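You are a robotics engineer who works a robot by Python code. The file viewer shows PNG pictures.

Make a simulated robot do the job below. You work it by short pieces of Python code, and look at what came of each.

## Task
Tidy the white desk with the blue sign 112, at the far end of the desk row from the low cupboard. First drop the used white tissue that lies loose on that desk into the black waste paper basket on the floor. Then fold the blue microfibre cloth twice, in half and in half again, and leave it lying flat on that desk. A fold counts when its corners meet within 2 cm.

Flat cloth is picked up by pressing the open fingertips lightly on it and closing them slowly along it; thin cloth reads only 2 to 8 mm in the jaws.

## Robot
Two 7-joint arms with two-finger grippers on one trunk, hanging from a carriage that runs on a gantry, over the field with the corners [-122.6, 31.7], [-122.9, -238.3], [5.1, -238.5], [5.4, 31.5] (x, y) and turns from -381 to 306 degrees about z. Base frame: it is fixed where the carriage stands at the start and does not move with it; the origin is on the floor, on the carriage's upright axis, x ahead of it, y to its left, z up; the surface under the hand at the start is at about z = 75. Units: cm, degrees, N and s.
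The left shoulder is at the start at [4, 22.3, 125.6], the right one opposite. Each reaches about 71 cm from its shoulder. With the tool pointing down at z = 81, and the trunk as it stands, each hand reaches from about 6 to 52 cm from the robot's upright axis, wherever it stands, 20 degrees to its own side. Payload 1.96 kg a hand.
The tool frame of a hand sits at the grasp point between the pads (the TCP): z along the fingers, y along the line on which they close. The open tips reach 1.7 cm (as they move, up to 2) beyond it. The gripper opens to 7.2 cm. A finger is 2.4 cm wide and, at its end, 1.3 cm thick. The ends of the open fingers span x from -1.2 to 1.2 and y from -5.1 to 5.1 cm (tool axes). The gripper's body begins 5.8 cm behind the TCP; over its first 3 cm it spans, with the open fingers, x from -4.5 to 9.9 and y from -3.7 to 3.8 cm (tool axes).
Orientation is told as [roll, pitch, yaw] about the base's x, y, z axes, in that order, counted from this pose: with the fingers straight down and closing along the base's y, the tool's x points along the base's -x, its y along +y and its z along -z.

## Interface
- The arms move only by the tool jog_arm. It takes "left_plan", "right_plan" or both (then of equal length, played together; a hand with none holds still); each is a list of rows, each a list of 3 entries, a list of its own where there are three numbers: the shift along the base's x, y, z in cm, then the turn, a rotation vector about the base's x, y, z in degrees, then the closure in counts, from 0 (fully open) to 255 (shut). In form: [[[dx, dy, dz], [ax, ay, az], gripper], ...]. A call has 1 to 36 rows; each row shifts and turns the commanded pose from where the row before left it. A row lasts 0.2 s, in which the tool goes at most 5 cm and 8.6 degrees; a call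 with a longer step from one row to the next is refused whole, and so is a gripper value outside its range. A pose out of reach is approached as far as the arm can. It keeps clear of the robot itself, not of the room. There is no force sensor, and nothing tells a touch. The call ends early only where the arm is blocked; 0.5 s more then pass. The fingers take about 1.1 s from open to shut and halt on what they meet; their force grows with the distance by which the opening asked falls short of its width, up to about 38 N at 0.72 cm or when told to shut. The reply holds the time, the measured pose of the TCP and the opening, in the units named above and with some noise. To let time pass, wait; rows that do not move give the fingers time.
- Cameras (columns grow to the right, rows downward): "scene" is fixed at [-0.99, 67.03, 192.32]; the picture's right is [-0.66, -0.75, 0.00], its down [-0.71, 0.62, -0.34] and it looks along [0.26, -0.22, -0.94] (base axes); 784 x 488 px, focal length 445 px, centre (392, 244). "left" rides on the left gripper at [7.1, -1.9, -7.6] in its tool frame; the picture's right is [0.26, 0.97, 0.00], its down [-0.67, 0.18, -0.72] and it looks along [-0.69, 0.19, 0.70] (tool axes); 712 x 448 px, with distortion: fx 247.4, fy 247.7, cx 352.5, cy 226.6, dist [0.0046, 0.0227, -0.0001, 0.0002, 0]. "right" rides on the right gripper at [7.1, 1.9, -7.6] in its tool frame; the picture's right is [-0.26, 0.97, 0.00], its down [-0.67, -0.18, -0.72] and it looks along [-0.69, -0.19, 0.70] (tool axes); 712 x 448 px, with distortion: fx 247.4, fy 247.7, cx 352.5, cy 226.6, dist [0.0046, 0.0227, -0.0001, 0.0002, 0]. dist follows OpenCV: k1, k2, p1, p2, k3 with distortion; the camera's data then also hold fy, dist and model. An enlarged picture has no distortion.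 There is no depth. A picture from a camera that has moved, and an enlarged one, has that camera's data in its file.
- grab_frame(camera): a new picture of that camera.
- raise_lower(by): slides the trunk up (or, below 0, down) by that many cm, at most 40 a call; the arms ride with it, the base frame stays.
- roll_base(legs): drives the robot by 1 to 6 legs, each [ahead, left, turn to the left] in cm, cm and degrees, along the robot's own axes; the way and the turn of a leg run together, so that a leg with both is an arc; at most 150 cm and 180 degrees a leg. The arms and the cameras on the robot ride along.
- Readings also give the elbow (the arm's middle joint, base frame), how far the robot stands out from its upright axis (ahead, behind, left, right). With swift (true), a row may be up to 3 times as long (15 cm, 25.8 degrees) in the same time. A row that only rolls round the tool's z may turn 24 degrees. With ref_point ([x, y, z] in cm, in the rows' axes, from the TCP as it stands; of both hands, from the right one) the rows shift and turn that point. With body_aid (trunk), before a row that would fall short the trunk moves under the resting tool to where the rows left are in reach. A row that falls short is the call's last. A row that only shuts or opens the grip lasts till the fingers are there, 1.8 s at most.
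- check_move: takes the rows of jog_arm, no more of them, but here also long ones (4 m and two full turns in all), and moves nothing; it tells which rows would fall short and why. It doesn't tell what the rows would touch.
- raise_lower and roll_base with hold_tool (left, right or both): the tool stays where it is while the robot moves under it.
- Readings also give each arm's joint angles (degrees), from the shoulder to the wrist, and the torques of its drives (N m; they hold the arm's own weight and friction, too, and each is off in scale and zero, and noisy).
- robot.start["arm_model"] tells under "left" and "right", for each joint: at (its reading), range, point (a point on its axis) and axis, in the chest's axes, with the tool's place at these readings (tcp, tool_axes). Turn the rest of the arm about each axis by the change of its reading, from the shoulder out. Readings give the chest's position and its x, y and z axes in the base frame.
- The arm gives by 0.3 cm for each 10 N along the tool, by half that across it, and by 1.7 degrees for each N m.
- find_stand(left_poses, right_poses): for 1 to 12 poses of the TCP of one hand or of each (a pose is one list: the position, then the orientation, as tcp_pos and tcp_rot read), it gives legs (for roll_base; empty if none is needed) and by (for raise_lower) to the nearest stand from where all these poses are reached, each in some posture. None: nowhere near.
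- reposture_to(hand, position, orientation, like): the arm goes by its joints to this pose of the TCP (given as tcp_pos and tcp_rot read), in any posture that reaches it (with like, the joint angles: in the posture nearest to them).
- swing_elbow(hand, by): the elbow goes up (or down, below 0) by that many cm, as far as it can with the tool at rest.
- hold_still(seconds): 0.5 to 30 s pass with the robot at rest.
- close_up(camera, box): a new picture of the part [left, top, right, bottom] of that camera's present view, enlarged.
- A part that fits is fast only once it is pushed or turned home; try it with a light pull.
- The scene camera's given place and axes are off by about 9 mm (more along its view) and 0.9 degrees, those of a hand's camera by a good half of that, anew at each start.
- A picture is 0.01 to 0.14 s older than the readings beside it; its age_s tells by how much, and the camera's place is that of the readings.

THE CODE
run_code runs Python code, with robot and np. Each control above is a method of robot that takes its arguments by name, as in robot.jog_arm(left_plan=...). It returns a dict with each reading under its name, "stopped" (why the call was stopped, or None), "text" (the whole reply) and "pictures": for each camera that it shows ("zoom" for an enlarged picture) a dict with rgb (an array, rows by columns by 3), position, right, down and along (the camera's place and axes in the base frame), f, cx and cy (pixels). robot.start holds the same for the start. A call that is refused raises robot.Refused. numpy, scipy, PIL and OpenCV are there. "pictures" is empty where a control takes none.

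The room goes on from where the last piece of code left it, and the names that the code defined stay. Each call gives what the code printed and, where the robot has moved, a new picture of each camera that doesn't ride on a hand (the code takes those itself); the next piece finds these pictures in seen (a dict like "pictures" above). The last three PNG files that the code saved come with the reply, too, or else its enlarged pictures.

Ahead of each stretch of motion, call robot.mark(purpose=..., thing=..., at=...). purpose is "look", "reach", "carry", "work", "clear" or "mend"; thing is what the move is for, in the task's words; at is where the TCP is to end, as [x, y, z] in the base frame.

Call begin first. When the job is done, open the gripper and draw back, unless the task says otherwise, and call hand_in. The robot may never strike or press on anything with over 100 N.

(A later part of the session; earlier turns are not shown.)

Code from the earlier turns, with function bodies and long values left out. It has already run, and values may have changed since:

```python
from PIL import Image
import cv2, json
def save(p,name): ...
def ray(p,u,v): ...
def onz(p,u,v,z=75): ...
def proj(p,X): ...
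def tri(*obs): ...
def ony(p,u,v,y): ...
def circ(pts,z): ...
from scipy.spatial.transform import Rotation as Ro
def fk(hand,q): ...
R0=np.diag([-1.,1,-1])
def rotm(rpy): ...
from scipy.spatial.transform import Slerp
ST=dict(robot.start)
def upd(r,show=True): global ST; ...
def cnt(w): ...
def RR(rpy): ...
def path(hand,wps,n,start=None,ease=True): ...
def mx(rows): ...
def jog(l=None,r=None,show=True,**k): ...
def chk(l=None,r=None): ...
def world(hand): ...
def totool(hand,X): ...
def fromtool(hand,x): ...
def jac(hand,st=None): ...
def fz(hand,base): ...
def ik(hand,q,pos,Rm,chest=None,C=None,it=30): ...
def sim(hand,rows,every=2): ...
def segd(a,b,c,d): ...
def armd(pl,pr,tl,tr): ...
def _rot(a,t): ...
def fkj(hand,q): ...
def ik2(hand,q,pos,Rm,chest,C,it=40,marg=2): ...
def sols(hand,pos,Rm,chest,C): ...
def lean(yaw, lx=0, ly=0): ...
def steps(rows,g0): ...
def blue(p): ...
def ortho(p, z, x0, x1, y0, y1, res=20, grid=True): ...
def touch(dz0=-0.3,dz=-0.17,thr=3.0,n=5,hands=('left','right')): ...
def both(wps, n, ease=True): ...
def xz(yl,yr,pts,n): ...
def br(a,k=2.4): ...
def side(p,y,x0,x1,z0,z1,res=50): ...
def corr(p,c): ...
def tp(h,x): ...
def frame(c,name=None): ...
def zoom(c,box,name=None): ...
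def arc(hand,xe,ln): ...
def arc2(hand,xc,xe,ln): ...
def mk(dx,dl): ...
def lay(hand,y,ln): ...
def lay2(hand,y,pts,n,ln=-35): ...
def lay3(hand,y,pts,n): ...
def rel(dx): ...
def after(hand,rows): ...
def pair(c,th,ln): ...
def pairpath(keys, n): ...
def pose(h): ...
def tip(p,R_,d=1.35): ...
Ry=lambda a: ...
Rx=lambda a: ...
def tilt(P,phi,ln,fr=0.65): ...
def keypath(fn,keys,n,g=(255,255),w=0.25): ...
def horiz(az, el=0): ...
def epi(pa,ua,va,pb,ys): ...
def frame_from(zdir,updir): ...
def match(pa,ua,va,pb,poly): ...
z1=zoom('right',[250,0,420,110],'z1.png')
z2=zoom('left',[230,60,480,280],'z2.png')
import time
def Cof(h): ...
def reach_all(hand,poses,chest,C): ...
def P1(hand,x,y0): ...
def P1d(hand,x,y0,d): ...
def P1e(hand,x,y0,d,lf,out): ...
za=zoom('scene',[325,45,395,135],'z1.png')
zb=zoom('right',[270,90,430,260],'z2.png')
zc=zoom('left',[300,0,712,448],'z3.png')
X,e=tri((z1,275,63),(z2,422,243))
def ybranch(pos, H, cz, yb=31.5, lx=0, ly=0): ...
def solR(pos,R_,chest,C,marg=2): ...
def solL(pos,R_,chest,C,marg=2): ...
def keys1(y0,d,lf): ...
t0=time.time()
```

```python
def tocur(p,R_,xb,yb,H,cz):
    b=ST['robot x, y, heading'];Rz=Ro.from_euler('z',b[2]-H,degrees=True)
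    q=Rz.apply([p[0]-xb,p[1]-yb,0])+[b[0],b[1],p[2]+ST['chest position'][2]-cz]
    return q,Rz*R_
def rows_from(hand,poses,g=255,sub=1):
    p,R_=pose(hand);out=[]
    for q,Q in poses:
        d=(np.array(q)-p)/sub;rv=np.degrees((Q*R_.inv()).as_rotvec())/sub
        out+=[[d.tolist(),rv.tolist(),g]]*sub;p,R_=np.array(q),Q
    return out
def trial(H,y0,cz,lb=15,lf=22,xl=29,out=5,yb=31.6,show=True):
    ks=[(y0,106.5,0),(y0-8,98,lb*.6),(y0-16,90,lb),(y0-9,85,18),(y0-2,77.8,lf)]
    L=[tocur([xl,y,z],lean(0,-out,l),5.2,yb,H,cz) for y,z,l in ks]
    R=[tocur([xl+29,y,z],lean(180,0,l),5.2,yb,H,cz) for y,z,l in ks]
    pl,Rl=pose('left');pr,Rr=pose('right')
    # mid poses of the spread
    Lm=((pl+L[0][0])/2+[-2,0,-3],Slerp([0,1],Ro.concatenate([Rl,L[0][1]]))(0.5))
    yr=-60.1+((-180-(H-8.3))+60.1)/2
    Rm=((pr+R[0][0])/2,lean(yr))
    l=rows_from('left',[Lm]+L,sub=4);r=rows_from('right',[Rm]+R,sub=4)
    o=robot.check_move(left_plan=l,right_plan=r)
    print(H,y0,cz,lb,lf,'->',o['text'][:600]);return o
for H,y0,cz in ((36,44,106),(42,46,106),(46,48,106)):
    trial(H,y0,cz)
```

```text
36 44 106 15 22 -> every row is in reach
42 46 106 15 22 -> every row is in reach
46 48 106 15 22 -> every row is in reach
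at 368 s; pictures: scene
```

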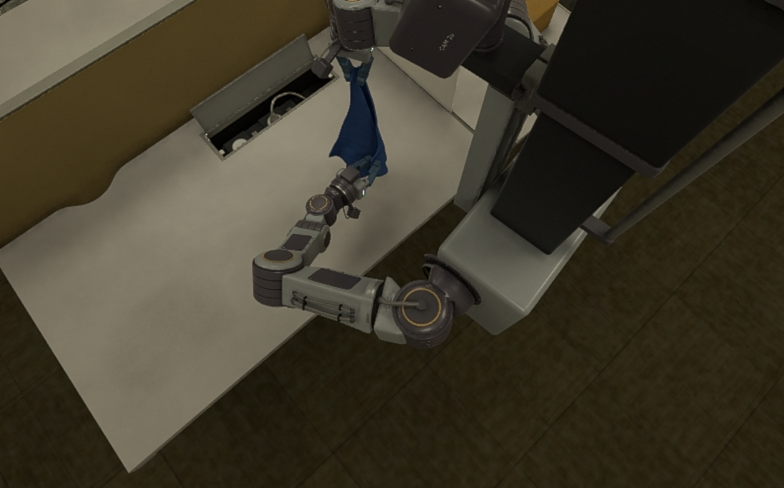

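```python
def tr2(*a,**k):
    import io,contextlib
    s=io.StringIO()
    with contextlib.redirect_stdout(s): trial(*a,**k)
    print(a,k,s.getvalue().split('->')[1][:230].strip())
for H,y0 in ((42,46),(46,48)):
    tr2(H,y0+2.5,106);tr2(H,y0-3,106);tr2(H,y0,106,lf=33);tr2(H,y0,106,lb=0,out=0);tr2(H,y0,103,lf=30);tr2(H,y0,106,xl=30.5)
```

```text
(42, 48.5, 106) {} right hand would fall short: row 24 (row 24: joint 7 at its end (1 is at the shoulder); short by 0.9 cm and 0.0 degrees; another posture of the arm reaches the last pose; with body_aid the robot looks for a place from which the r
(42, 43, 106) {} left hand would fall short: row 15, 16, 17 (row 15: the arm would meet the robot's body; short by 1.7 cm and 1.0 degrees; another posture of the arm reaches the last pose; with body_aid the robot looks for a place from which the
(42, 46, 106) {'lf': 33} right hand would fall short: row 24 (row 24: joint 7 at its end (1 is at the shoulder); short by 1.3 cm and 2.0 degrees; another posture of the arm reaches the last pose; with body_aid the robot looks for a place from which the r
(42, 46, 106) {'lb': 0, 'out': 0} left hand would fall short: row 13, 14, 15, 16, 17 (row 13: the arm would meet the robot's body; short by 1.8 cm and 0.0 degrees; another posture of the arm reaches the last pose; with body_aid the robot looks for a place from wh
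(42, 46, 103) {'lf': 30} every row is in reach
(42, 46, 106) {'xl': 30.5} left hand would fall short: row 16 (row 16: joint 2 at its end (1 is at the shoulder); short by 0.5 cm and 0.0 degrees; another posture of the arm reaches the last pose; with body_aid the robot looks for a place from which the ro
(46, 50.5, 106) {} right hand would fall short: row 24 (row 24: joint 7 at its end (1 is at the shoulder); short by 1.0 cm and 0.0 degrees; another posture of the arm reaches the last pose; with body_aid the robot looks for a place from which the r
(46, 45, 106) {} left hand would fall short: row 15, 16, 17 (row 15: the arm would meet the robot's body; short by 0.7 cm and 0.0 degrees; another posture of the arm reaches the last pose; with body_aid the robot looks for a place from which the
(46, 48, 106) {'lf': 33} right hand would fall short: row 24 (row 24: joint 7 at its end (1 is at the shoulder); short by 1.3 cm and 2.0 degrees; another posture of the arm reaches the last pose; with body_aid the robot looks for a place from which the r
(46, 48, 106) {'lb': 0, 'out': 0} left hand would fall short: row 13, 14, 15, 16, 17 (row 13: the arm would meet the robot's body; short by 0.9 cm and 0.0 degrees; another posture of the arm reaches the last pose; with body_aid the robot looks for a place from wh
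(46, 48, 103) {'lf': 30} every row is in reach
(46, 48, 106) {'xl': 30.5} left hand would fall short: row 16 (row 16: joint 2 at its end (1 is at the shoulder); short by 0.8 cm and 0.0 degrees; another posture of the arm reaches the last pose; with body_aid the robot looks for a place from which the ro
at 375 s; pictures: scene
```

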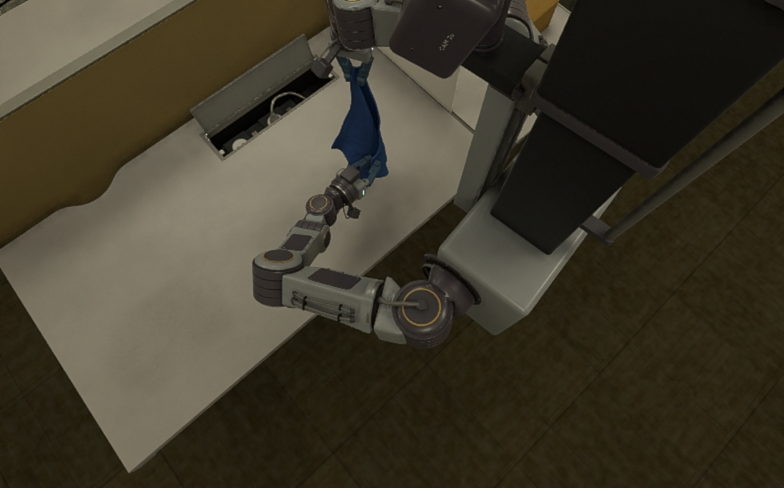

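```python
robot.mark(purpose='carry',thing='blue microfibre cloth',at=[57.8,48,123.5])
upd(robot.roll_base(legs=[[0,0,37.7]]))
def dense(ps,Rs,g=255):
    return [[(ps[i+1]-ps[i]).tolist(),np.degrees((Rs[i+1]*Rs[i].inv()).as_rotvec()).tolist(),g] for i in range(len(ps)-1)]
def ease_t(n,m=3):
    v=np.ones(n);v[:m]=np.arange(1,m+1)/(m+1);v[-m:]=np.arange(m,0,-1)/(m+1);return np.r_[0,np.cumsum(v)]/v.sum()
pl,Rl=pose('left');pr,Rr=pose('right');zt=106.8+ST['chest position'][2]-103
n=26;t=ease_t(n)
prE=np.array([57.7,48,zt]);plE=np.array([29.5,48,zt])
PR=pr+(prE-pr)*t[:,None];yaw0=ST['right_tcp_rot'][2]
RRs=[lean(yaw0+(-180-yaw0)*s) for s in t];RRs[0]=Rr
d0=pl-pr;d1=plE-prE;u=t**1.35
ang=np.arccos(d0@d1/np.linalg.norm(d0)/np.linalg.norm(d1))
D=(np.sin((1-u)*ang)[:,None]*d0/np.linalg.norm(d0)+np.sin(u*ang)[:,None]*d1/np.linalg.norm(d1))/np.sin(ang)
ln=np.linalg.norm(d0)+(np.linalg.norm(d1)-np.linalg.norm(d0))*t**3-1.5*np.sin(np.pi*t)
PL=PR+D*ln[:,None]
RL=list(Slerp([0,1],Ro.concatenate([Rl,lean(0,-4)]))(np.clip(t**1.15,0,1)))
l=dense(PL,RL);r=dense(PR,RRs)
print(np.round(np.c_[PL,PR][::3],1))
chk(l,r)
```

```text
t 377.5 stopped None base [5.25, 31.8, 46.3] chest [5.06, 31.5, 120.09]
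left [33.31, 57.18, 95.38] [-19.4, -80.0, -23.1] w 0.21 q [83.0, 26.8, 44.9, 90.2, -34.9, -24.0, -98.1] el [1.22, 73.91, 115.46] tq [8.21, -0.74, 4.58, 0.83, -2.12, -0.18, 0.16]
right [38.58, 58.32, 121.65] [-0.1, -0.2, -22.2] w 0.24 q [144.4, -13.9, 36.7, 58.0, 69.4, -78.1, 37.0] el [29.54, 36.35, 139.05] tq [9.51, 3.81, -0.17, -3.15, 0.12, 0.0, -0.06]
[[ 33.3  57.2  95.4  38.6  58.3 121.6]
 [ 33.7  56.5  96.   39.8  57.6 121.8]
 [ 33.4  55.2  97.7  42.3  56.3 122.1]
 [ 32.5  54.  100.   44.8  55.  122.4]
 [ 31.4  52.7 102.8  47.3  53.6 122.7]
 [ 30.3  51.5 106.4  49.8  52.3 123. ]
 [ 29.3  50.4 110.8  52.3  50.9 123.3]
 [ 28.8  49.3 116.3  54.8  49.6 123.5]
 [ 29.2  48.3 122.1  57.1  48.3 123.8]]
L step (np.float64(2.19), np.float64(4.18))
R step (np.float64(0.95), np.float64(6.86))
every row is in reach
at 378 s; pictures: scene
```

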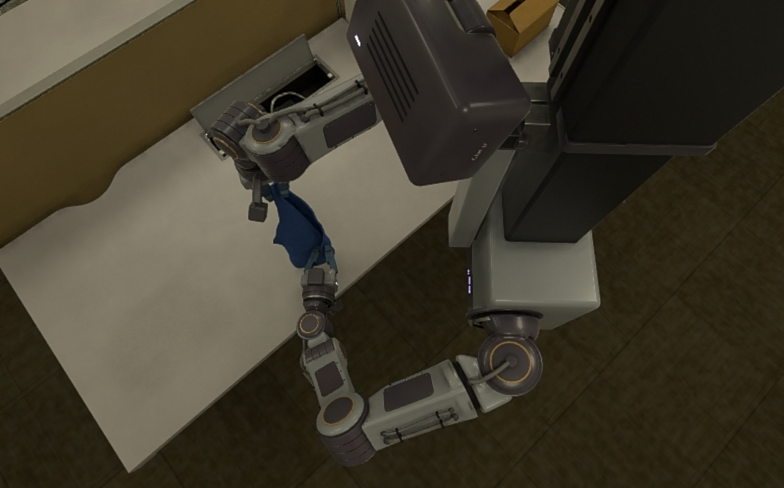

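```python
jog(l[:18],r[:18])
zb=zoom('right',[200,0,500,270],'z2.png');Image.fromarray(br(zb['rgb'],2.2)).save('z2.png')
frame('left','l.png');frame('right','r.png')
```

```text
t 385.3 stopped None base [5.25, 31.8, 46.2] chest [5.12, 31.51, 120.24]
left [29.22, 50.26, 110.95] [-7.9, -27.4, -8.8] w 0.21 q [143.8, 11.7, 61.1, 121.4, 25.1, -17.0, -26.0] el [1.13, 63.88, 140.6] tq [5.65, 3.11, 3.18, -4.62, -0.68, 0.26, 0.12]
right [52.48, 50.64, 123.27] [0.2, 0.2, -135.6] w 0.24 q [138.8, -7.0, 8.8, 48.5, 70.7, -89.1, 122.2] el [34.74, 35.0, 137.73] tq [11.47, 0.75, -1.84, -2.94, 0.18, 0.11, 0.01]
at 388 s; pictures: scene, z2.png, l.png, r.png
```

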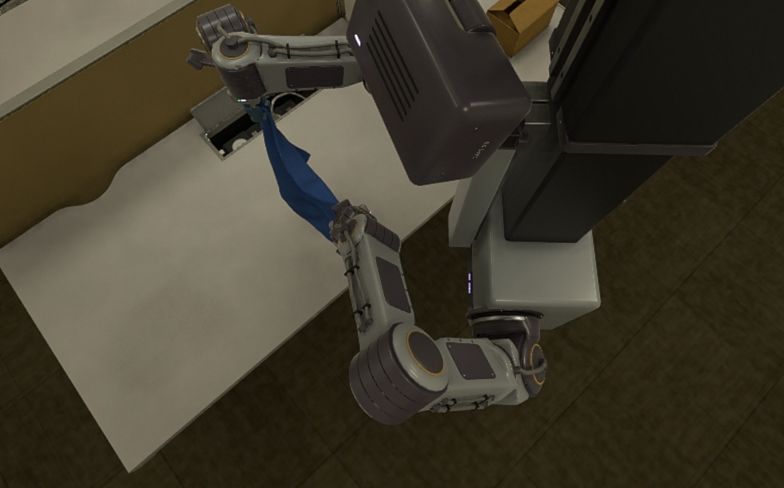

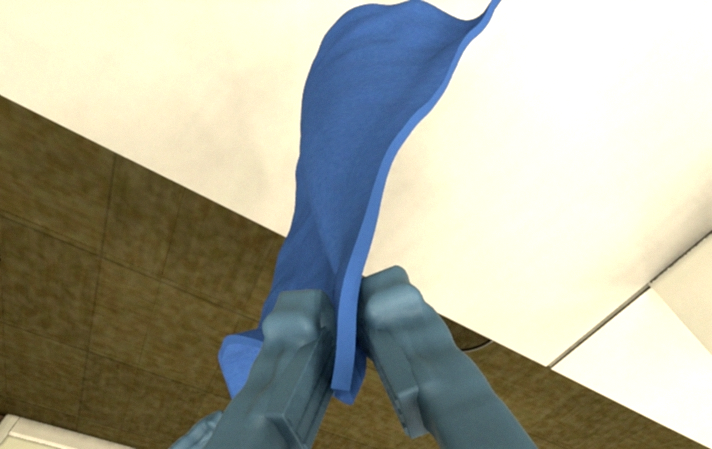

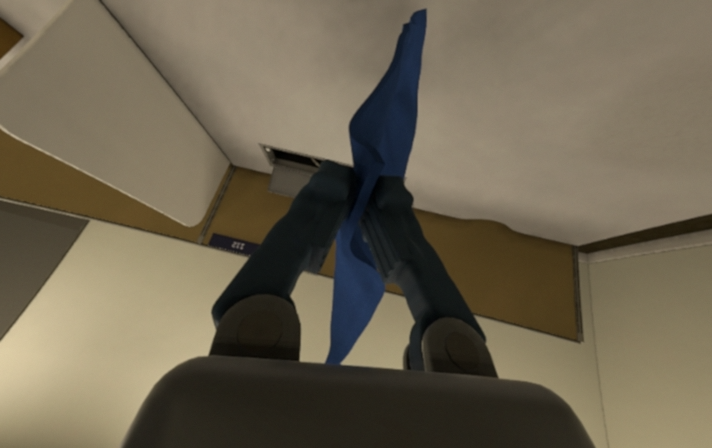

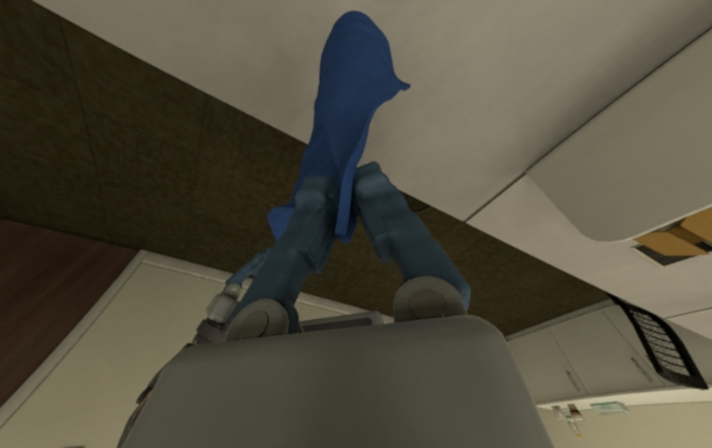

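```python
jog(l[18:],r[18:])
pL=frame('left','l.png');pR=frame('right','r.png');zs=zoom('scene',[200,60,400,260],'z1.png');Image.fromarray(br(zs['rgb'],1.8)).save('z1.png')
```

```text
t 393.2 stopped None base [5.25, 31.8, 46.2] chest [5.12, 31.51, 120.19]
left [29.46, 47.78, 123.89] [0.1, -4.1, 0.1] w 0.21 q [163.2, -9.0, 63.0, 85.2, 40.2, -71.1, -22.7] el [2.58, 51.73, 144.08] tq [4.57, 9.73, 0.64, -5.75, -0.03, -0.1, 0.17]
right [57.85, 48.0, 123.81] [0.3, -0.2, -179.9] w 0.24 q [130.0, -5.5, -11.2, 35.1, 64.3, -103.5, 159.1] el [38.0, 35.65, 134.97] tq [12.03, -0.25, -3.53, -3.02, 0.12, 0.25, 0.02]
at 396 s; pictures: scene, l.png, r.png, z1.png
```

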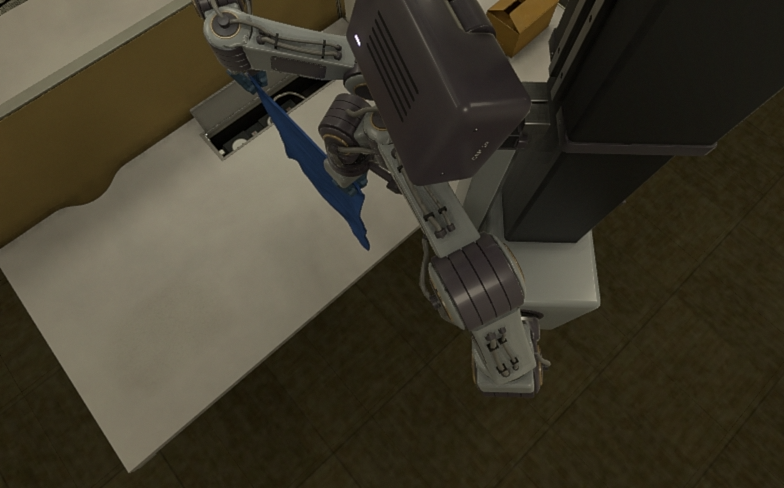

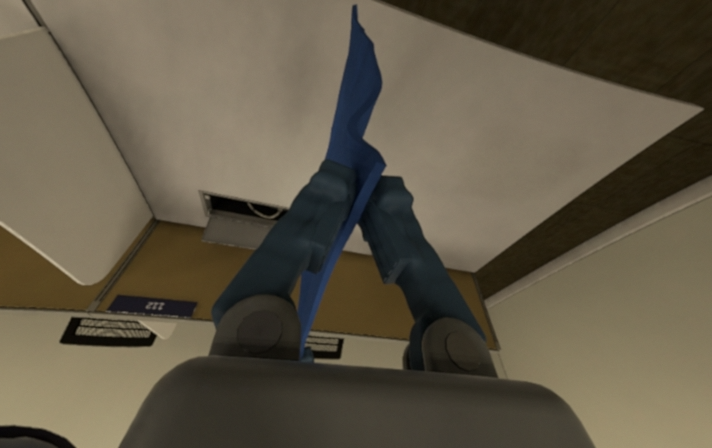

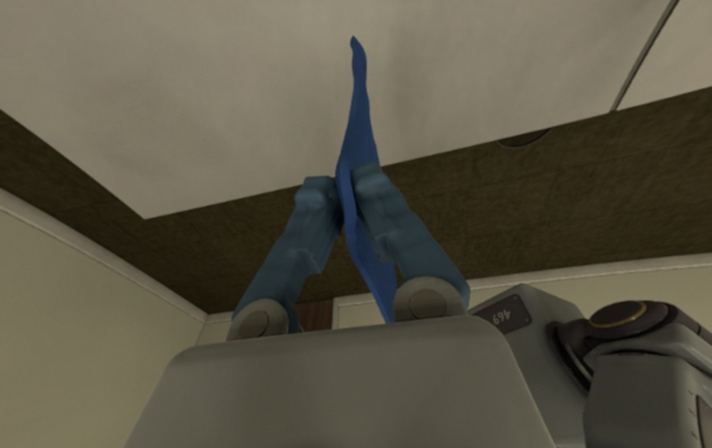

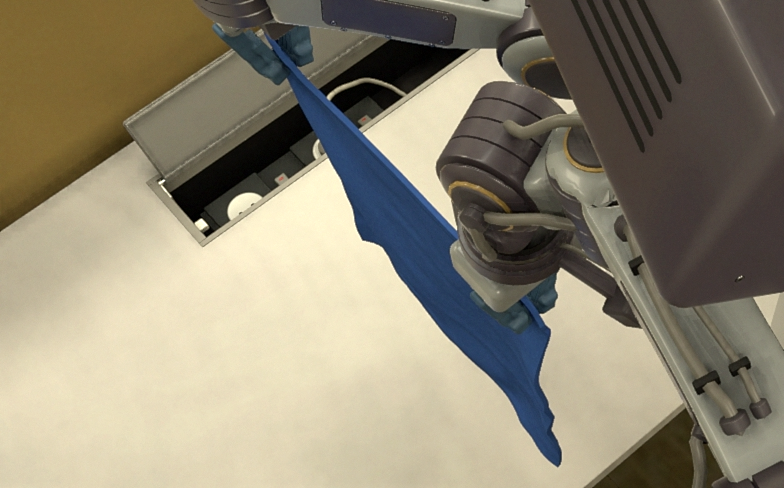

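```python
for nm,a,b in (('low near',(zs,558,465),(pL,355,5)),('low far',(zs,362,240),(pR,353,37)),('top near',(zs,549,330),(pL,384,166))):
    print(nm,tri(a,b))
for uv in ((378,0),(500,42),(703,107)):print('edge L',onz(pL,*uv))
for uv in ((144,218),(290,188),(450,150),(700,93)):print('edge R',onz(pR,*uv))
for uv in ((585,487),(685,405)):print('edge S',onz(zs,*uv))
a=zoom('left',[270,0,450,250],'z1.png');Image.fromarray(br(a['rgb'],2.4)).save('z1.png')
b=zoom('right',[270,20,450,330],'z2.png');Image.fromarray(br(b['rgb'],2.4)).save('z2.png')
Image.fromarray(side(zs,48,24,63,88,128,res=18)).save('z3.png')
```

```text
low near (array([29.27, 47.39, 87.47]), [0.43, 0.43])
low far (array([59.54, 47.37, 93.32]), [0.26, 0.26])
top near (array([ 27.  ,  48.3 , 123.57]), [0.07, 0.07])
edge L [29.21 50.96 75.  ]
edge L [28.86 74.1  75.  ]
edge L [ 29.59 120.45  75.  ]
edge R [ 30.02 121.72  75.  ]
edge R [29.09 73.4  75.  ]
edge R [29.44 30.34 75.  ]
edge R [ 28.28 -15.7   75.  ]
edge S [29.27 44.8  75.  ]
edge S [28.96 29.77 75.  ]
at 396 s; pictures: z1.png, z2.png, z3.png
```

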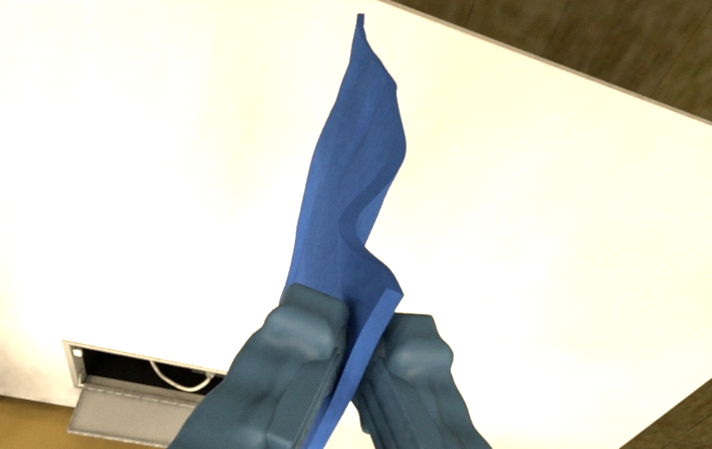

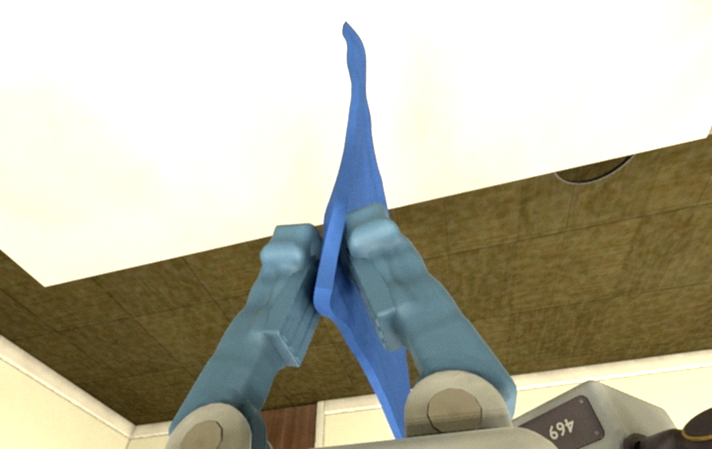

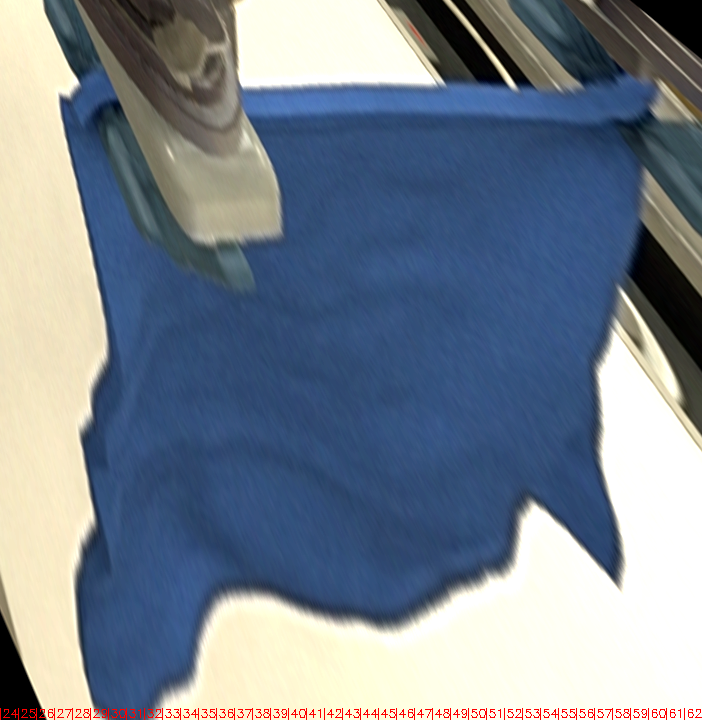

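```python
robot.mark(purpose='work',thing='blue microfibre cloth',at=[57.6,31.8,91.3])
upd(robot.raise_lower(by=-15.3))
XL,XR=29.25,57.5
def pr1(pts,n,ease=True):
    l=path('left',[([XL,y,z],lean(0,-4,ly),None) for y,z,ly in pts],n,ease=ease)
    r=path('right',[([XR,y,z],lean(180,0,ly),None) for y,z,ly in pts],n,ease=ease)
    return l,r
l,r=pr1([(47.2,107,0),(43.6,104,4),(38,98,12),(31.8,91.3,20)],18)
o=chk(l,r)
if 'short' not in o['text']:
    jog(l,r)
pL=frame('left','l.png');pR=frame('right','r.png');zs=zoom('scene',[270,110,440,280],'z1.png');Image.fromarray(br(zs['rgb'],1.6)).save('z1.png')
```

```text
t 398.5 stopped None base [5.25, 31.79, 46.2] chest [5.03, 31.42, 105.11]
left [29.6, 47.99, 108.82] [0.1, -4.1, 0.0] w 0.21 q [162.9, -9.1, 63.4, 84.9, 41.3, -70.9, -23.4] el [2.48, 51.61, 128.8] tq [4.2, 9.27, 0.94, -5.7, 0.11, -0.09, 0.17]
right [57.75, 47.92, 108.67] [0.3, -0.2, -179.8] w 0.24 q [129.9, -5.6, -11.2, 35.1, 64.8, -103.5, 158.7] el [37.46, 36.0, 119.16] tq [12.16, 0.29, -2.99, -3.08, 0.12, 0.17, 0.02]
L step (np.float64(1.67), np.float64(1.56))
R step (np.float64(1.66), np.float64(1.55))
every row is in reach
t 403.3 stopped None base [5.25, 31.8, 46.2] chest [5.05, 31.5, 104.8]
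left [28.94, 31.8, 91.13] [-20.0, -3.9, 0.6] w 0.16 q [133.1, -19.5, 78.7, 99.8, 30.8, -32.1, 3.6] el [12.07, 54.76, 120.58] tq [4.48, 9.54, 3.55, -3.27, -0.83, -0.09, 0.09]
right [57.48, 31.85, 91.27] [19.5, 0.3, 179.7] w 0.24 q [140.0, 26.6, 17.4, 92.2, 70.3, -42.0, 172.9] el [43.78, 23.71, 121.23] tq [9.58, -2.51, 2.2, -2.58, 0.47, 0.31, -0.04]
at 406 s; pictures: scene, l.png, r.png, z1.png
```

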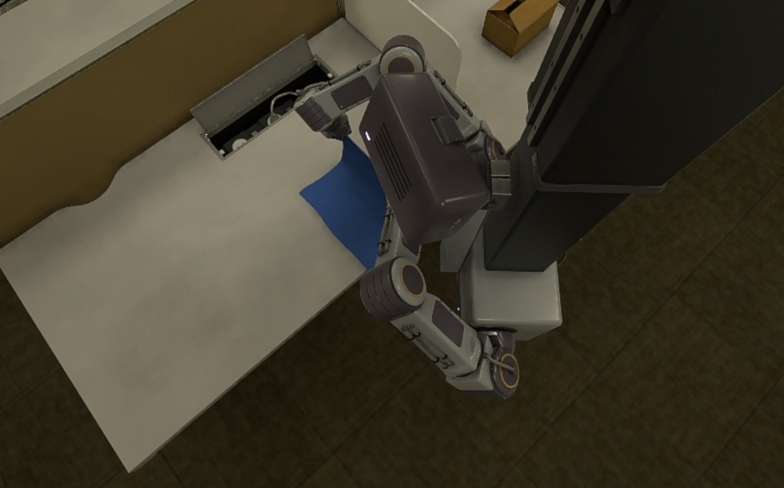

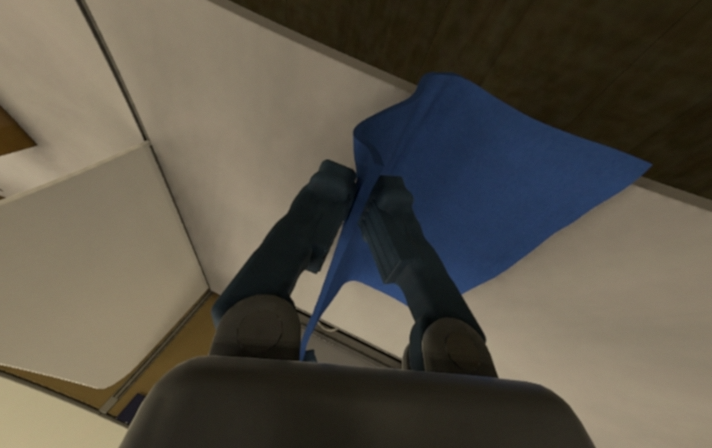

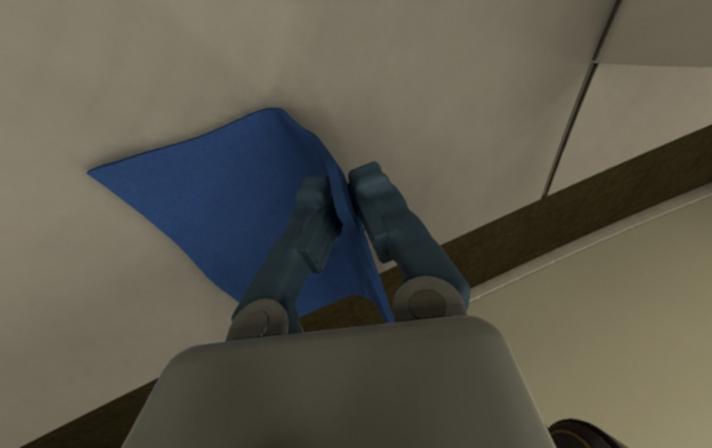

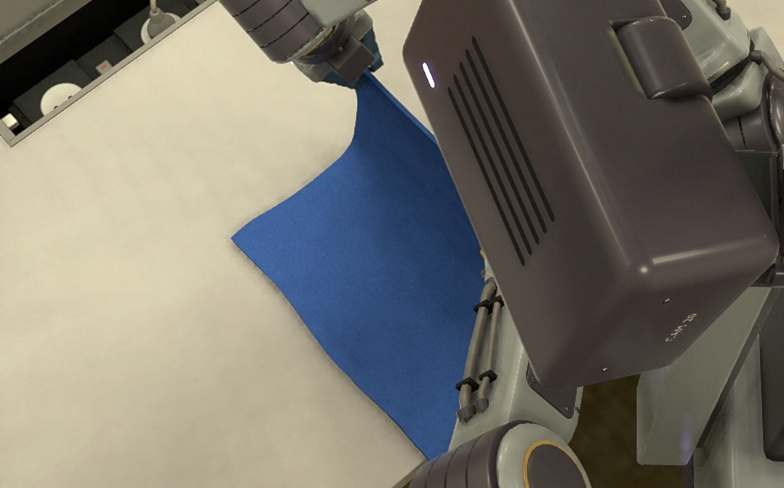

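```python
print('far low',onz(zs,231,238,75.3),onz(pR,87,172,75.3),tri((zs,231,238),(pR,87,172)))
print('near low',onz(pL,652,165,75.0),onz(pL,652,165,74.5))
print('desk edge',onz(pL,640,178),onz(pL,708,202),onz(pL,410,88),onz(pL,230,3),onz(zs,420,462),onz(zs,395,486))
a=ortho(pL,75.2,24,46,26,52,res=24);b=ortho(pR,75.2,42,64,26,52,res=24);c=ortho(zs,75.2,24,64,26,52,res=16)
Image.fromarray(a).save('z1.png');Image.fromarray(b).save('z2.png');Image.fromarray(c).save('z3.png')
```

```text
far low [59.58 48.61 75.3 ] [59.23 48.47 75.3 ] (array([59.37, 48.53, 75.42]), [0.17, 0.17])
near low [28.02 48.95 75.  ] [28.15 49.31 74.5 ]
desk edge [29.01 49.31 75.  ] [29.07 53.65 75.  ] [29.16 30.74 75.  ] [28.88 14.06 75.  ] [29.46 49.79 75.  ] [29.27 53.05 75.  ]
at 406 s; pictures: z1.png, z2.png, z3.png
```

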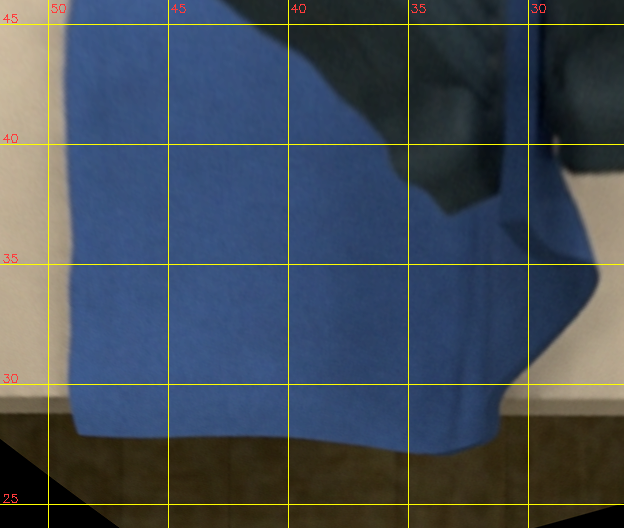

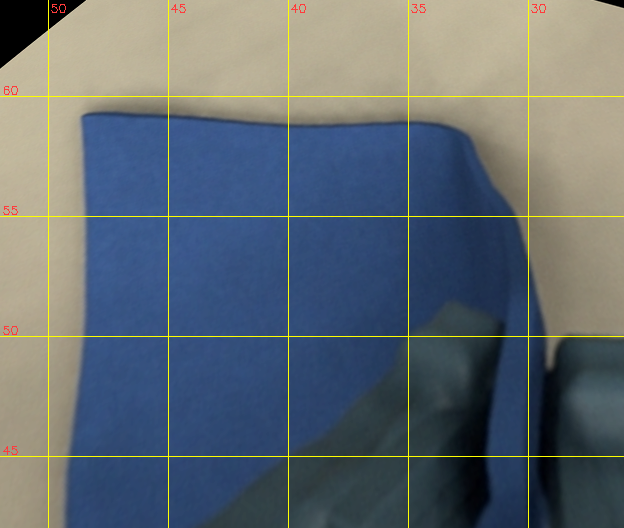

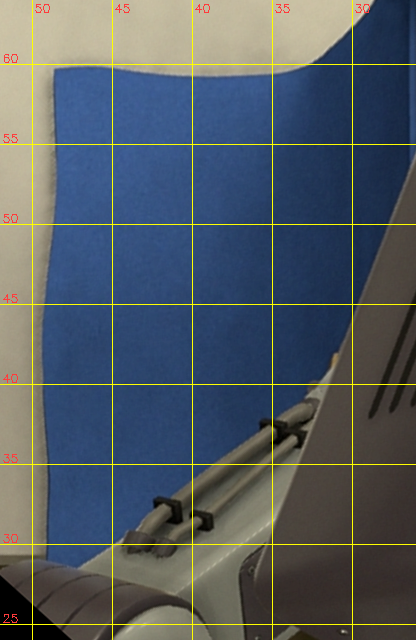

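```python
a=zoom('left',[310,130,430,240],'z1.png');Image.fromarray(br(a['rgb'],3)).save('z1.png')
b=zoom('right',[290,160,410,270],'z2.png');Image.fromarray(br(b['rgb'],3)).save('z2.png')
c=zoom('scene',[325,105,370,150],'z3.png');Image.fromarray(br(c['rgb'],2.4)).save('z3.png')
```

```text
at 411 s; pictures: z1.png, z2.png, z3.png
```

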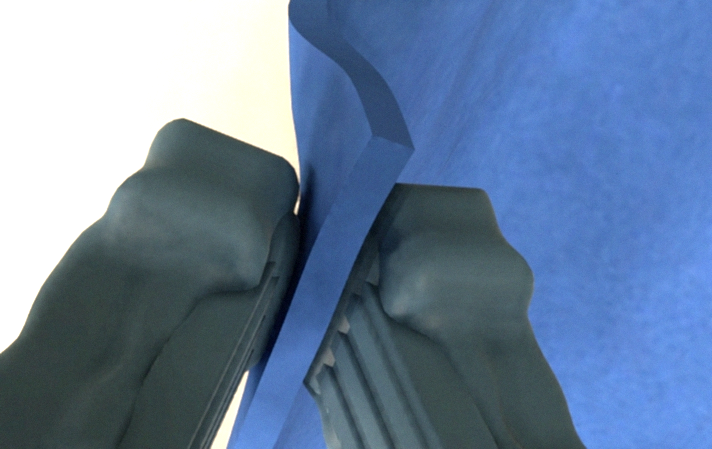

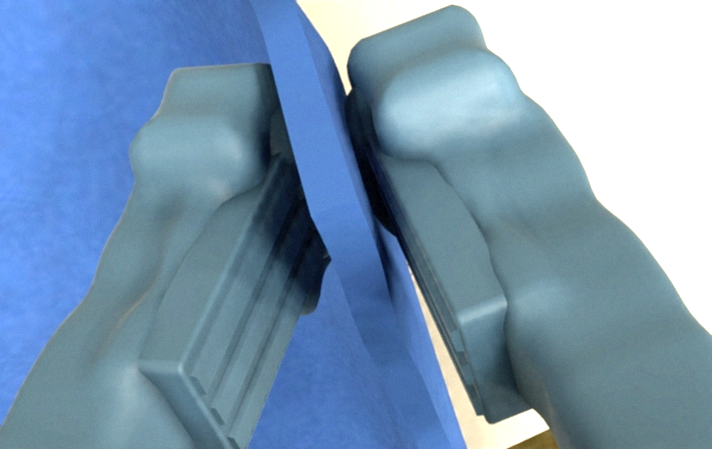

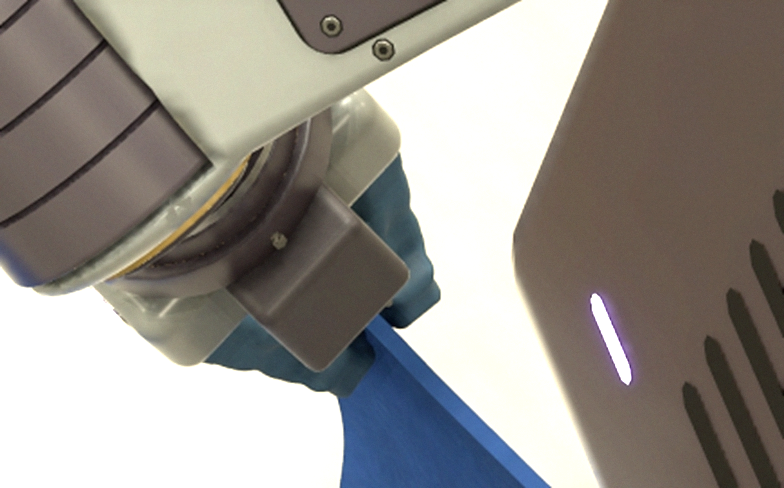

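```python
for h,p,uv in (('left',a,(393,142)),('right',b,(352,248))):
    o,d=ray(p,*uv);o_=totool(h,o);d_=totool(h,o+d)-o_
    for x in (1.4,1.8,2.2,2.6):
        s=(x-o_[0])/d_[0];print(h,np.round(o_+s*d_,2),'px per 0.3cm',round(0.3*p['f']/(s*np.dot(d,p['along'])),1))
def foldrows(yl,yr,zf=78.0,lf=22,n=16):
    out=[]
    for h,x,yf,yaw,lx in (('left',29.7,yl,0,-3),('right',57.95,yr,180,0)):
        p0,_=pose(h)
        out.append(path(h,[([(p0[0]+x)/2,(p0[1]+yf)/2-0.6,(p0[2]+zf)/2-0.2],lean(yaw,lx,20),None),([x,yf,zf],lean(yaw,lx,lf),None)],n))
    return out
l,r=foldrows(47.7,46.6);o=chk(l,r)
```

```text
left [1.4  0.59 1.54] px per 0.3cm 31.1
left [1.8  0.4  0.85] px per 0.3cm 33.8
left [2.2  0.21 0.15] px per 0.3cm 37.1
left [ 2.6   0.02 -0.55] px per 0.3cm 41.1
right [ 1.4   0.52 -1.69] px per 0.3cm 36.3
right [ 1.8   0.64 -2.13] px per 0.3cm 39.2
right [ 2.2   0.75 -2.57] px per 0.3cm 42.5
right [ 2.6   0.87 -3.01] px per 0.3cm 46.4
L step (np.float64(1.59), np.float64(0.3))
R step (np.float64(1.53), np.float64(0.3))
every row is in reach
at 414 s; pictures: scene
```

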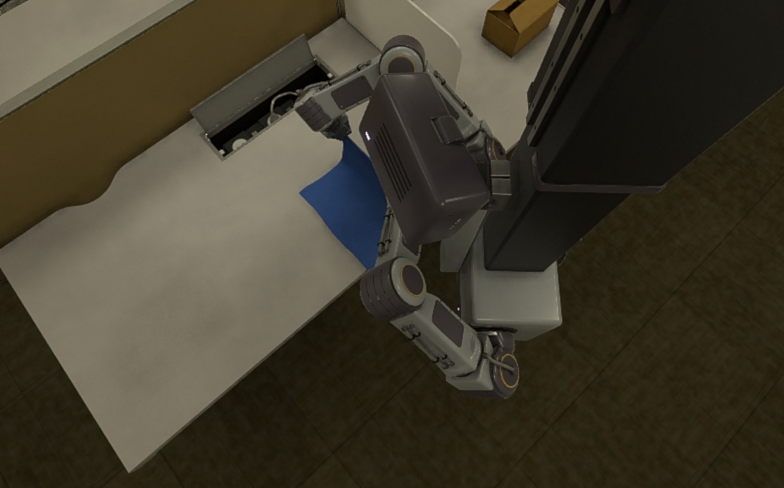

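```python
T0=np.array([47.97,32.06,121.61]);M0=RR([-0.1,-0.1,-60.1]).as_matrix()@R0
def trir(rs):
    A=np.zeros((3,3));bb=np.zeros(3)
    for o,d in rs:
        d=d/np.linalg.norm(d);M=np.eye(3)-np.outer(d,d);A+=M;bb+=M@o
    X=np.linalg.solve(A,bb);return np.round(X,2),[round(float(np.linalg.norm(np.cross(X-o,d/np.linalg.norm(d)))),2) for o,d in rs]
o,d=ray(za,360,126);r1=(M0.T@(o-T0),M0.T@d);print(r1)
for uv in ((342,236),(349,221),(355,245)):
    o,d=ray(pR,*uv);o_=totool('right',o);r2=(o_,totool('right',o+d)-o_);print(uv,trir([r1,r2]))
# mark tool points in the old scene zoom
im=br(za['rgb'],2.6).copy()
for X in ([0,0,0],[1.2,0,1.35],[1.2,0,0],[1.2,0,-1],[1.2,0,-2],[2,0,0],[2,0,-1],[2,0,-2],[1.2,-0.8,1.9],[1.2,0.8,1.9]):
    u=proj(za,T0+M0@np.array(X,float));cv2.circle(im,tuple(int(v) for v in u),3,(255,0,0),-1);cv2.putText(im,str(X),(int(u[0])+4,int(u[1])),0,0.35,(255,255,0),1)
Image.fromarray(im[60:280,230:560]).resize((990,660)).save('z1.png')
im=br(b['rgb'],3).copy()
for X in ([0,0,0],[1.2,0,1.35],[1.2,0,0],[1.2,0,-1],[1.2,0,-2],[2,0,0],[2,0,-1],[2,0,-2],[1.2,-0.8,1.9],[1.2,0.8,1.9]):
    u=proj(b,fromtool('right',X));cv2.circle(im,tuple(int(v) for v in u),3,(255,0,0),-1);cv2.putText(im,str(X),(int(u[0])+4,int(u[1])),0,0.4,(255,255,0),1)
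Image.fromarray(im).save('z2.png')
```

```text
(array([ 53.83, -24.66, -69.09]), array([-0.6 ,  0.28,  0.75]))
(342, 236) (array([ 0.79,  0.17, -1.96]), [0.16, 0.16])
(349, 221) (array([ 0.46,  0.38, -1.22]), [0.37, 0.37])
(355, 245) (array([ 0.28,  0.39, -1.7 ]), [0.09, 0.09])
at 414 s; pictures: z1.png, z2.png
```

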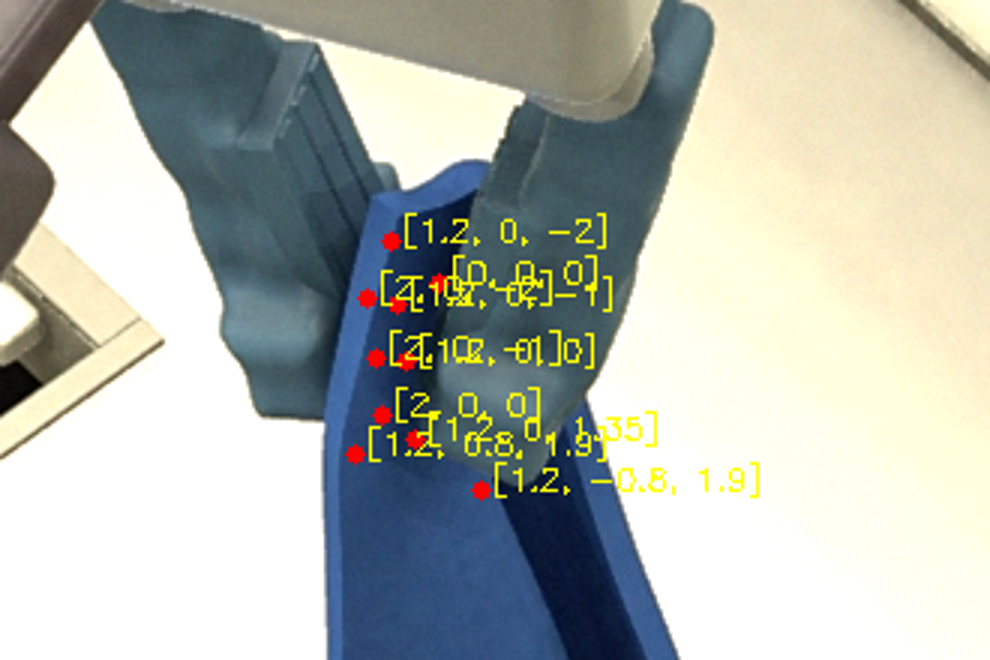

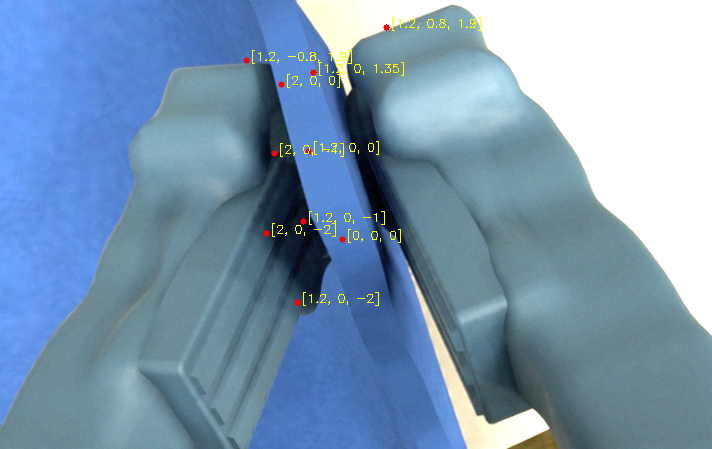

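```python
def foldrows(yl,yr,zf=78.0,lf=30,n=16,xl=29.95,xr=58.15):
    out=[]
    for h,x,yf,yaw,lx in (('left',xl,yl,0,-2),('right',xr,yr,180,0)):
        p0,_=pose(h)
        out.append(path(h,[([(p0[0]+x)/2,(p0[1]+yf)/2-0.5,(p0[2]+zf)/2-0.1],lean(yaw,lx,23),None),([x,yf,zf],lean(yaw,lx,lf),None)],n))
    return out
for lf in (30,27,24):
    l,r=foldrows(47.45,45.45,78.2,lf);o=chk(l,r)
    if 'short' not in o['text']:break
robot.mark(purpose='work',thing='blue microfibre cloth',at=[58.15,45.45,78.2])
if 'short' not in o['text']: jog(l,r)
pL=frame('left','l.png');pR=frame('right','r.png');zs=zoom('scene',[270,110,440,280],'z1.png');Image.fromarray(br(zs['rgb'],1.6)).save('z1.png')
Image.fromarray(br(pL['rgb'],1.8)).save('l.png');Image.fromarray(br(pR['rgb'],1.6)).save('r.png')
```

```text
L step (np.float64(1.57), np.float64(1.04))
R step (np.float64(1.46), np.float64(1.04))
every row is in reach
t 421.2 stopped None base [5.25, 31.8, 46.2] chest [5.09, 31.68, 105.01]
left [30.12, 47.3, 78.37] [-29.9, -1.5, 0.6] w 0.16 q [110.2, -4.4, 48.0, 95.1, 16.3, -31.1, -25.5] el [11.92, 65.15, 111.93] tq [8.16, 2.33, 3.51, -1.82, -0.93, -0.37, 0.21]
right [58.24, 45.42, 78.1] [30.1, -0.2, 180.0] w 0.24 q [81.5, -8.6, -18.6, 16.2, 60.3, -90.0, 173.2] el [39.3, 39.23, 98.47] tq [13.03, -0.08, -3.1, -2.72, 0.5, 0.22, 0.02]
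at 424 s; pictures: scene, z1.png, l.png, r.png
```

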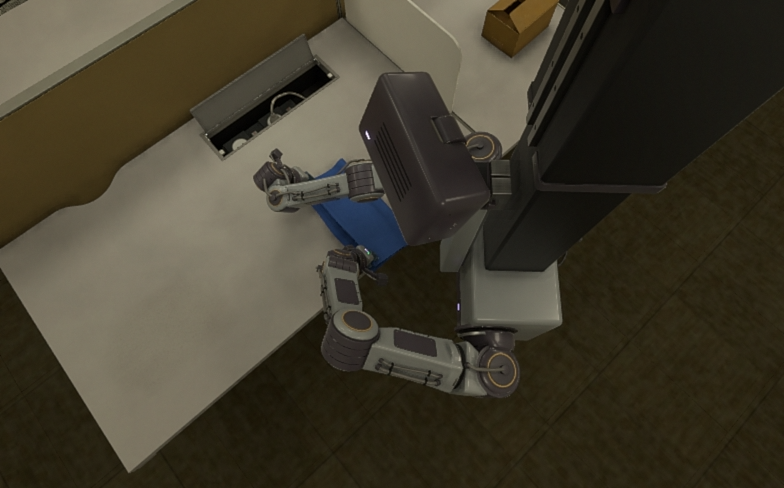

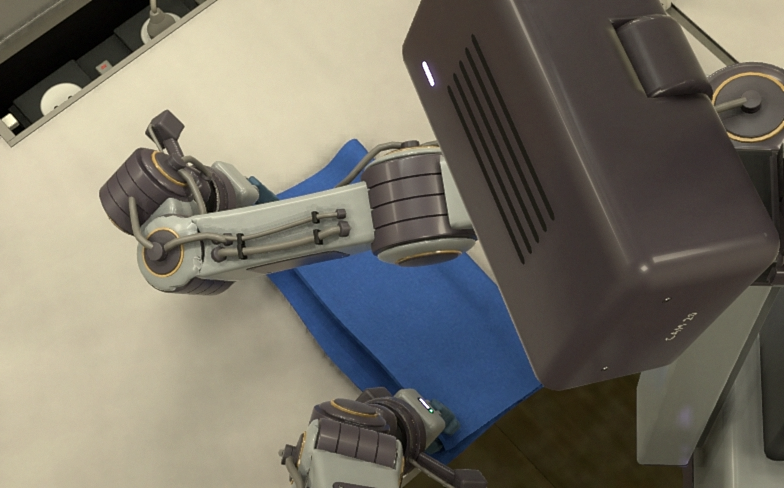

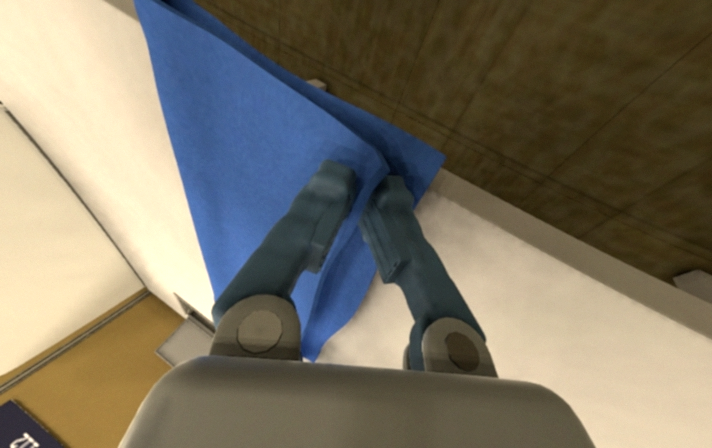

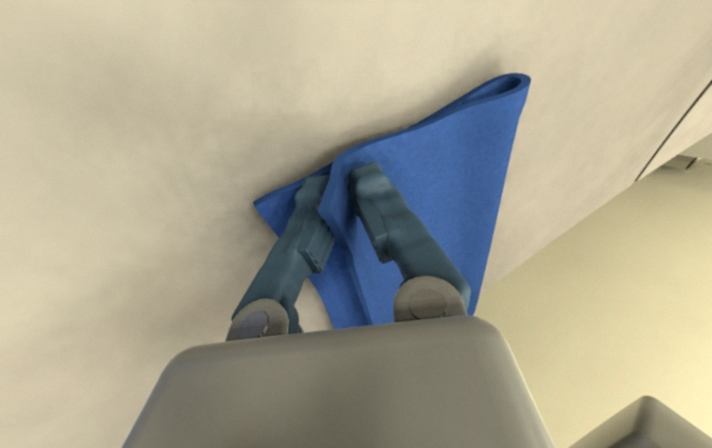

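```python
print('near low',onz(pL,445,157,75.1),'far low',onz(pR,253,203,75.3))
print('held near',fromtool('left',[2.3,0.4,0.0]),'pinch',fromtool('left',[0,0,1.35]),'pinch R',fromtool('right',[0,0,1.35]))
a=zoom('left',[280,70,470,240],'z1.png');Image.fromarray(br(a['rgb'],2.6)).save('z1.png')
b=zoom('right',[240,110,430,270],'z2.png');Image.fromarray(br(b['rgb'],2.2)).save('z2.png')
Image.fromarray(np.hstack([ortho(pL,75.5,25,40,28,52,res=20),ortho(pR,75.5,48,63,28,52,res=20)])).save('z3.png')
```

```text
near low [27.72 49.17 75.1 ] far low [59.44 48.48 75.3 ]
held near [27.82 47.62 78.11] pinch [30.16 46.63 77.2 ] pinch R [58.24 44.74 76.93]
at 428 s; pictures: z1.png, z2.png, z3.png
```

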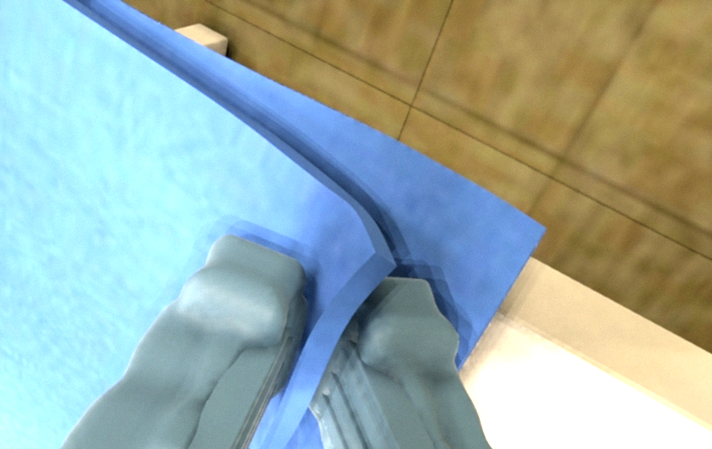

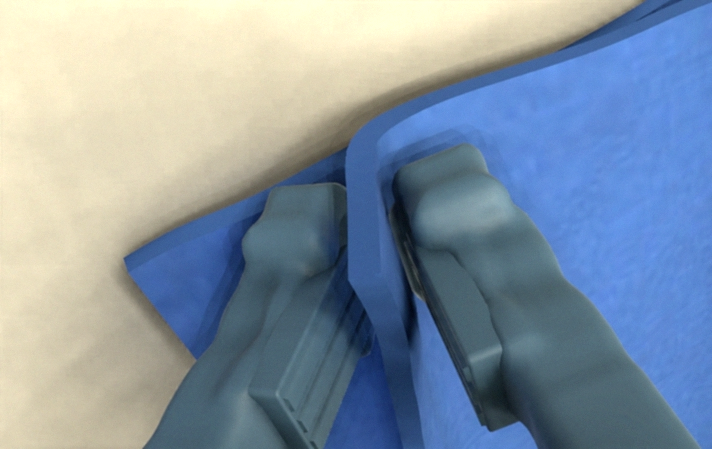

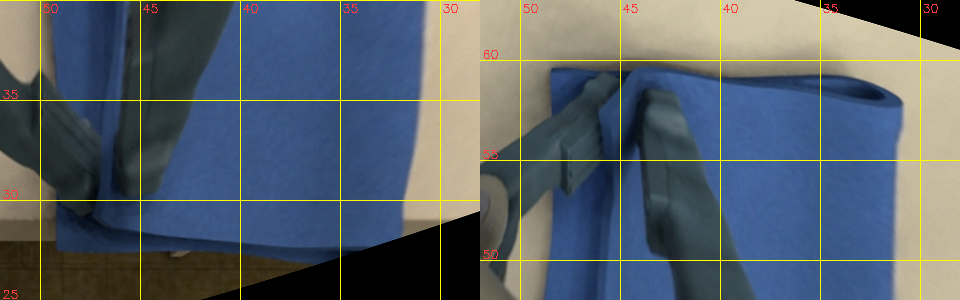

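```python
def relrows(dy0=0.0,dz0=0.0,dirv=(0,1),back=8):
    dv=np.array([dirv[0],dirv[1],0.]);ax=np.array([dirv[1],-dirv[0],0.])
    rows=[[(dv*dy0+[0,0,dz0]).tolist(),[0,0,0],255],[[0,0,0.1],[0,0,0],cnt(1.3)]]
    for dz,dy,w,rot in ((0.4,0.0,2.6,0),(0.5,0.1,3.9,0),(0.7,0.2,5,1),(1.2,0.3,5,2),(1.8,0.2,5,3),(2.0,0,5,4),(1.5,0,5,3)):
        rows.append([(dv*dy+[0,0,dz]).tolist(),(ax*rot).tolist(),cnt(w)])
    return rows
l=relrows(0.25,-0.2);r=relrows(0,0)
o=chk(l,r)
robot.mark(purpose='clear',thing='blue microfibre cloth',at=[58.2,46.2,86.3])
if 'short' not in o['text']: jog(l,r)
pL=frame('left','l.png');pR=frame('right','r.png')
Image.fromarray(br(pL['rgb'],1.8)).save('l.png');Image.fromarray(br(pR['rgb'],1.6)).save('r.png')
Image.fromarray(np.hstack([ortho(pL,75.5,25,45,28,52,res=20),ortho(pR,75.5,43,63,28,52,res=20)])).save('z3.png')
```

```text
L step (np.float64(2.0), np.float64(4.0))
R step (np.float64(2.0), np.float64(4.0))
every row is in reach
t 433.4 stopped None base [5.25, 31.8, 46.2] chest [5.05, 31.68, 105.05]
left [30.19, 48.47, 86.18] [-17.4, -1.8, 0.3] w 5.01 q [127.7, -5.5, 54.9, 101.0, 25.4, -35.5, -18.5] el [10.19, 61.8, 119.12] tq [7.33, 4.24, 3.13, -3.94, -0.61, -0.19, 0.08]
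right [58.28, 46.16, 86.22] [17.3, -0.3, -179.8] w 4.92 q [104.5, -0.2, 19.1, 34.0, 83.9, -61.3, 154.0] el [41.26, 38.26, 109.24] tq [13.61, -0.24, -1.63, -2.47, 0.4, 0.04, -0.04]
at 433 s; pictures: scene, l.png, r.png, z3.png
```

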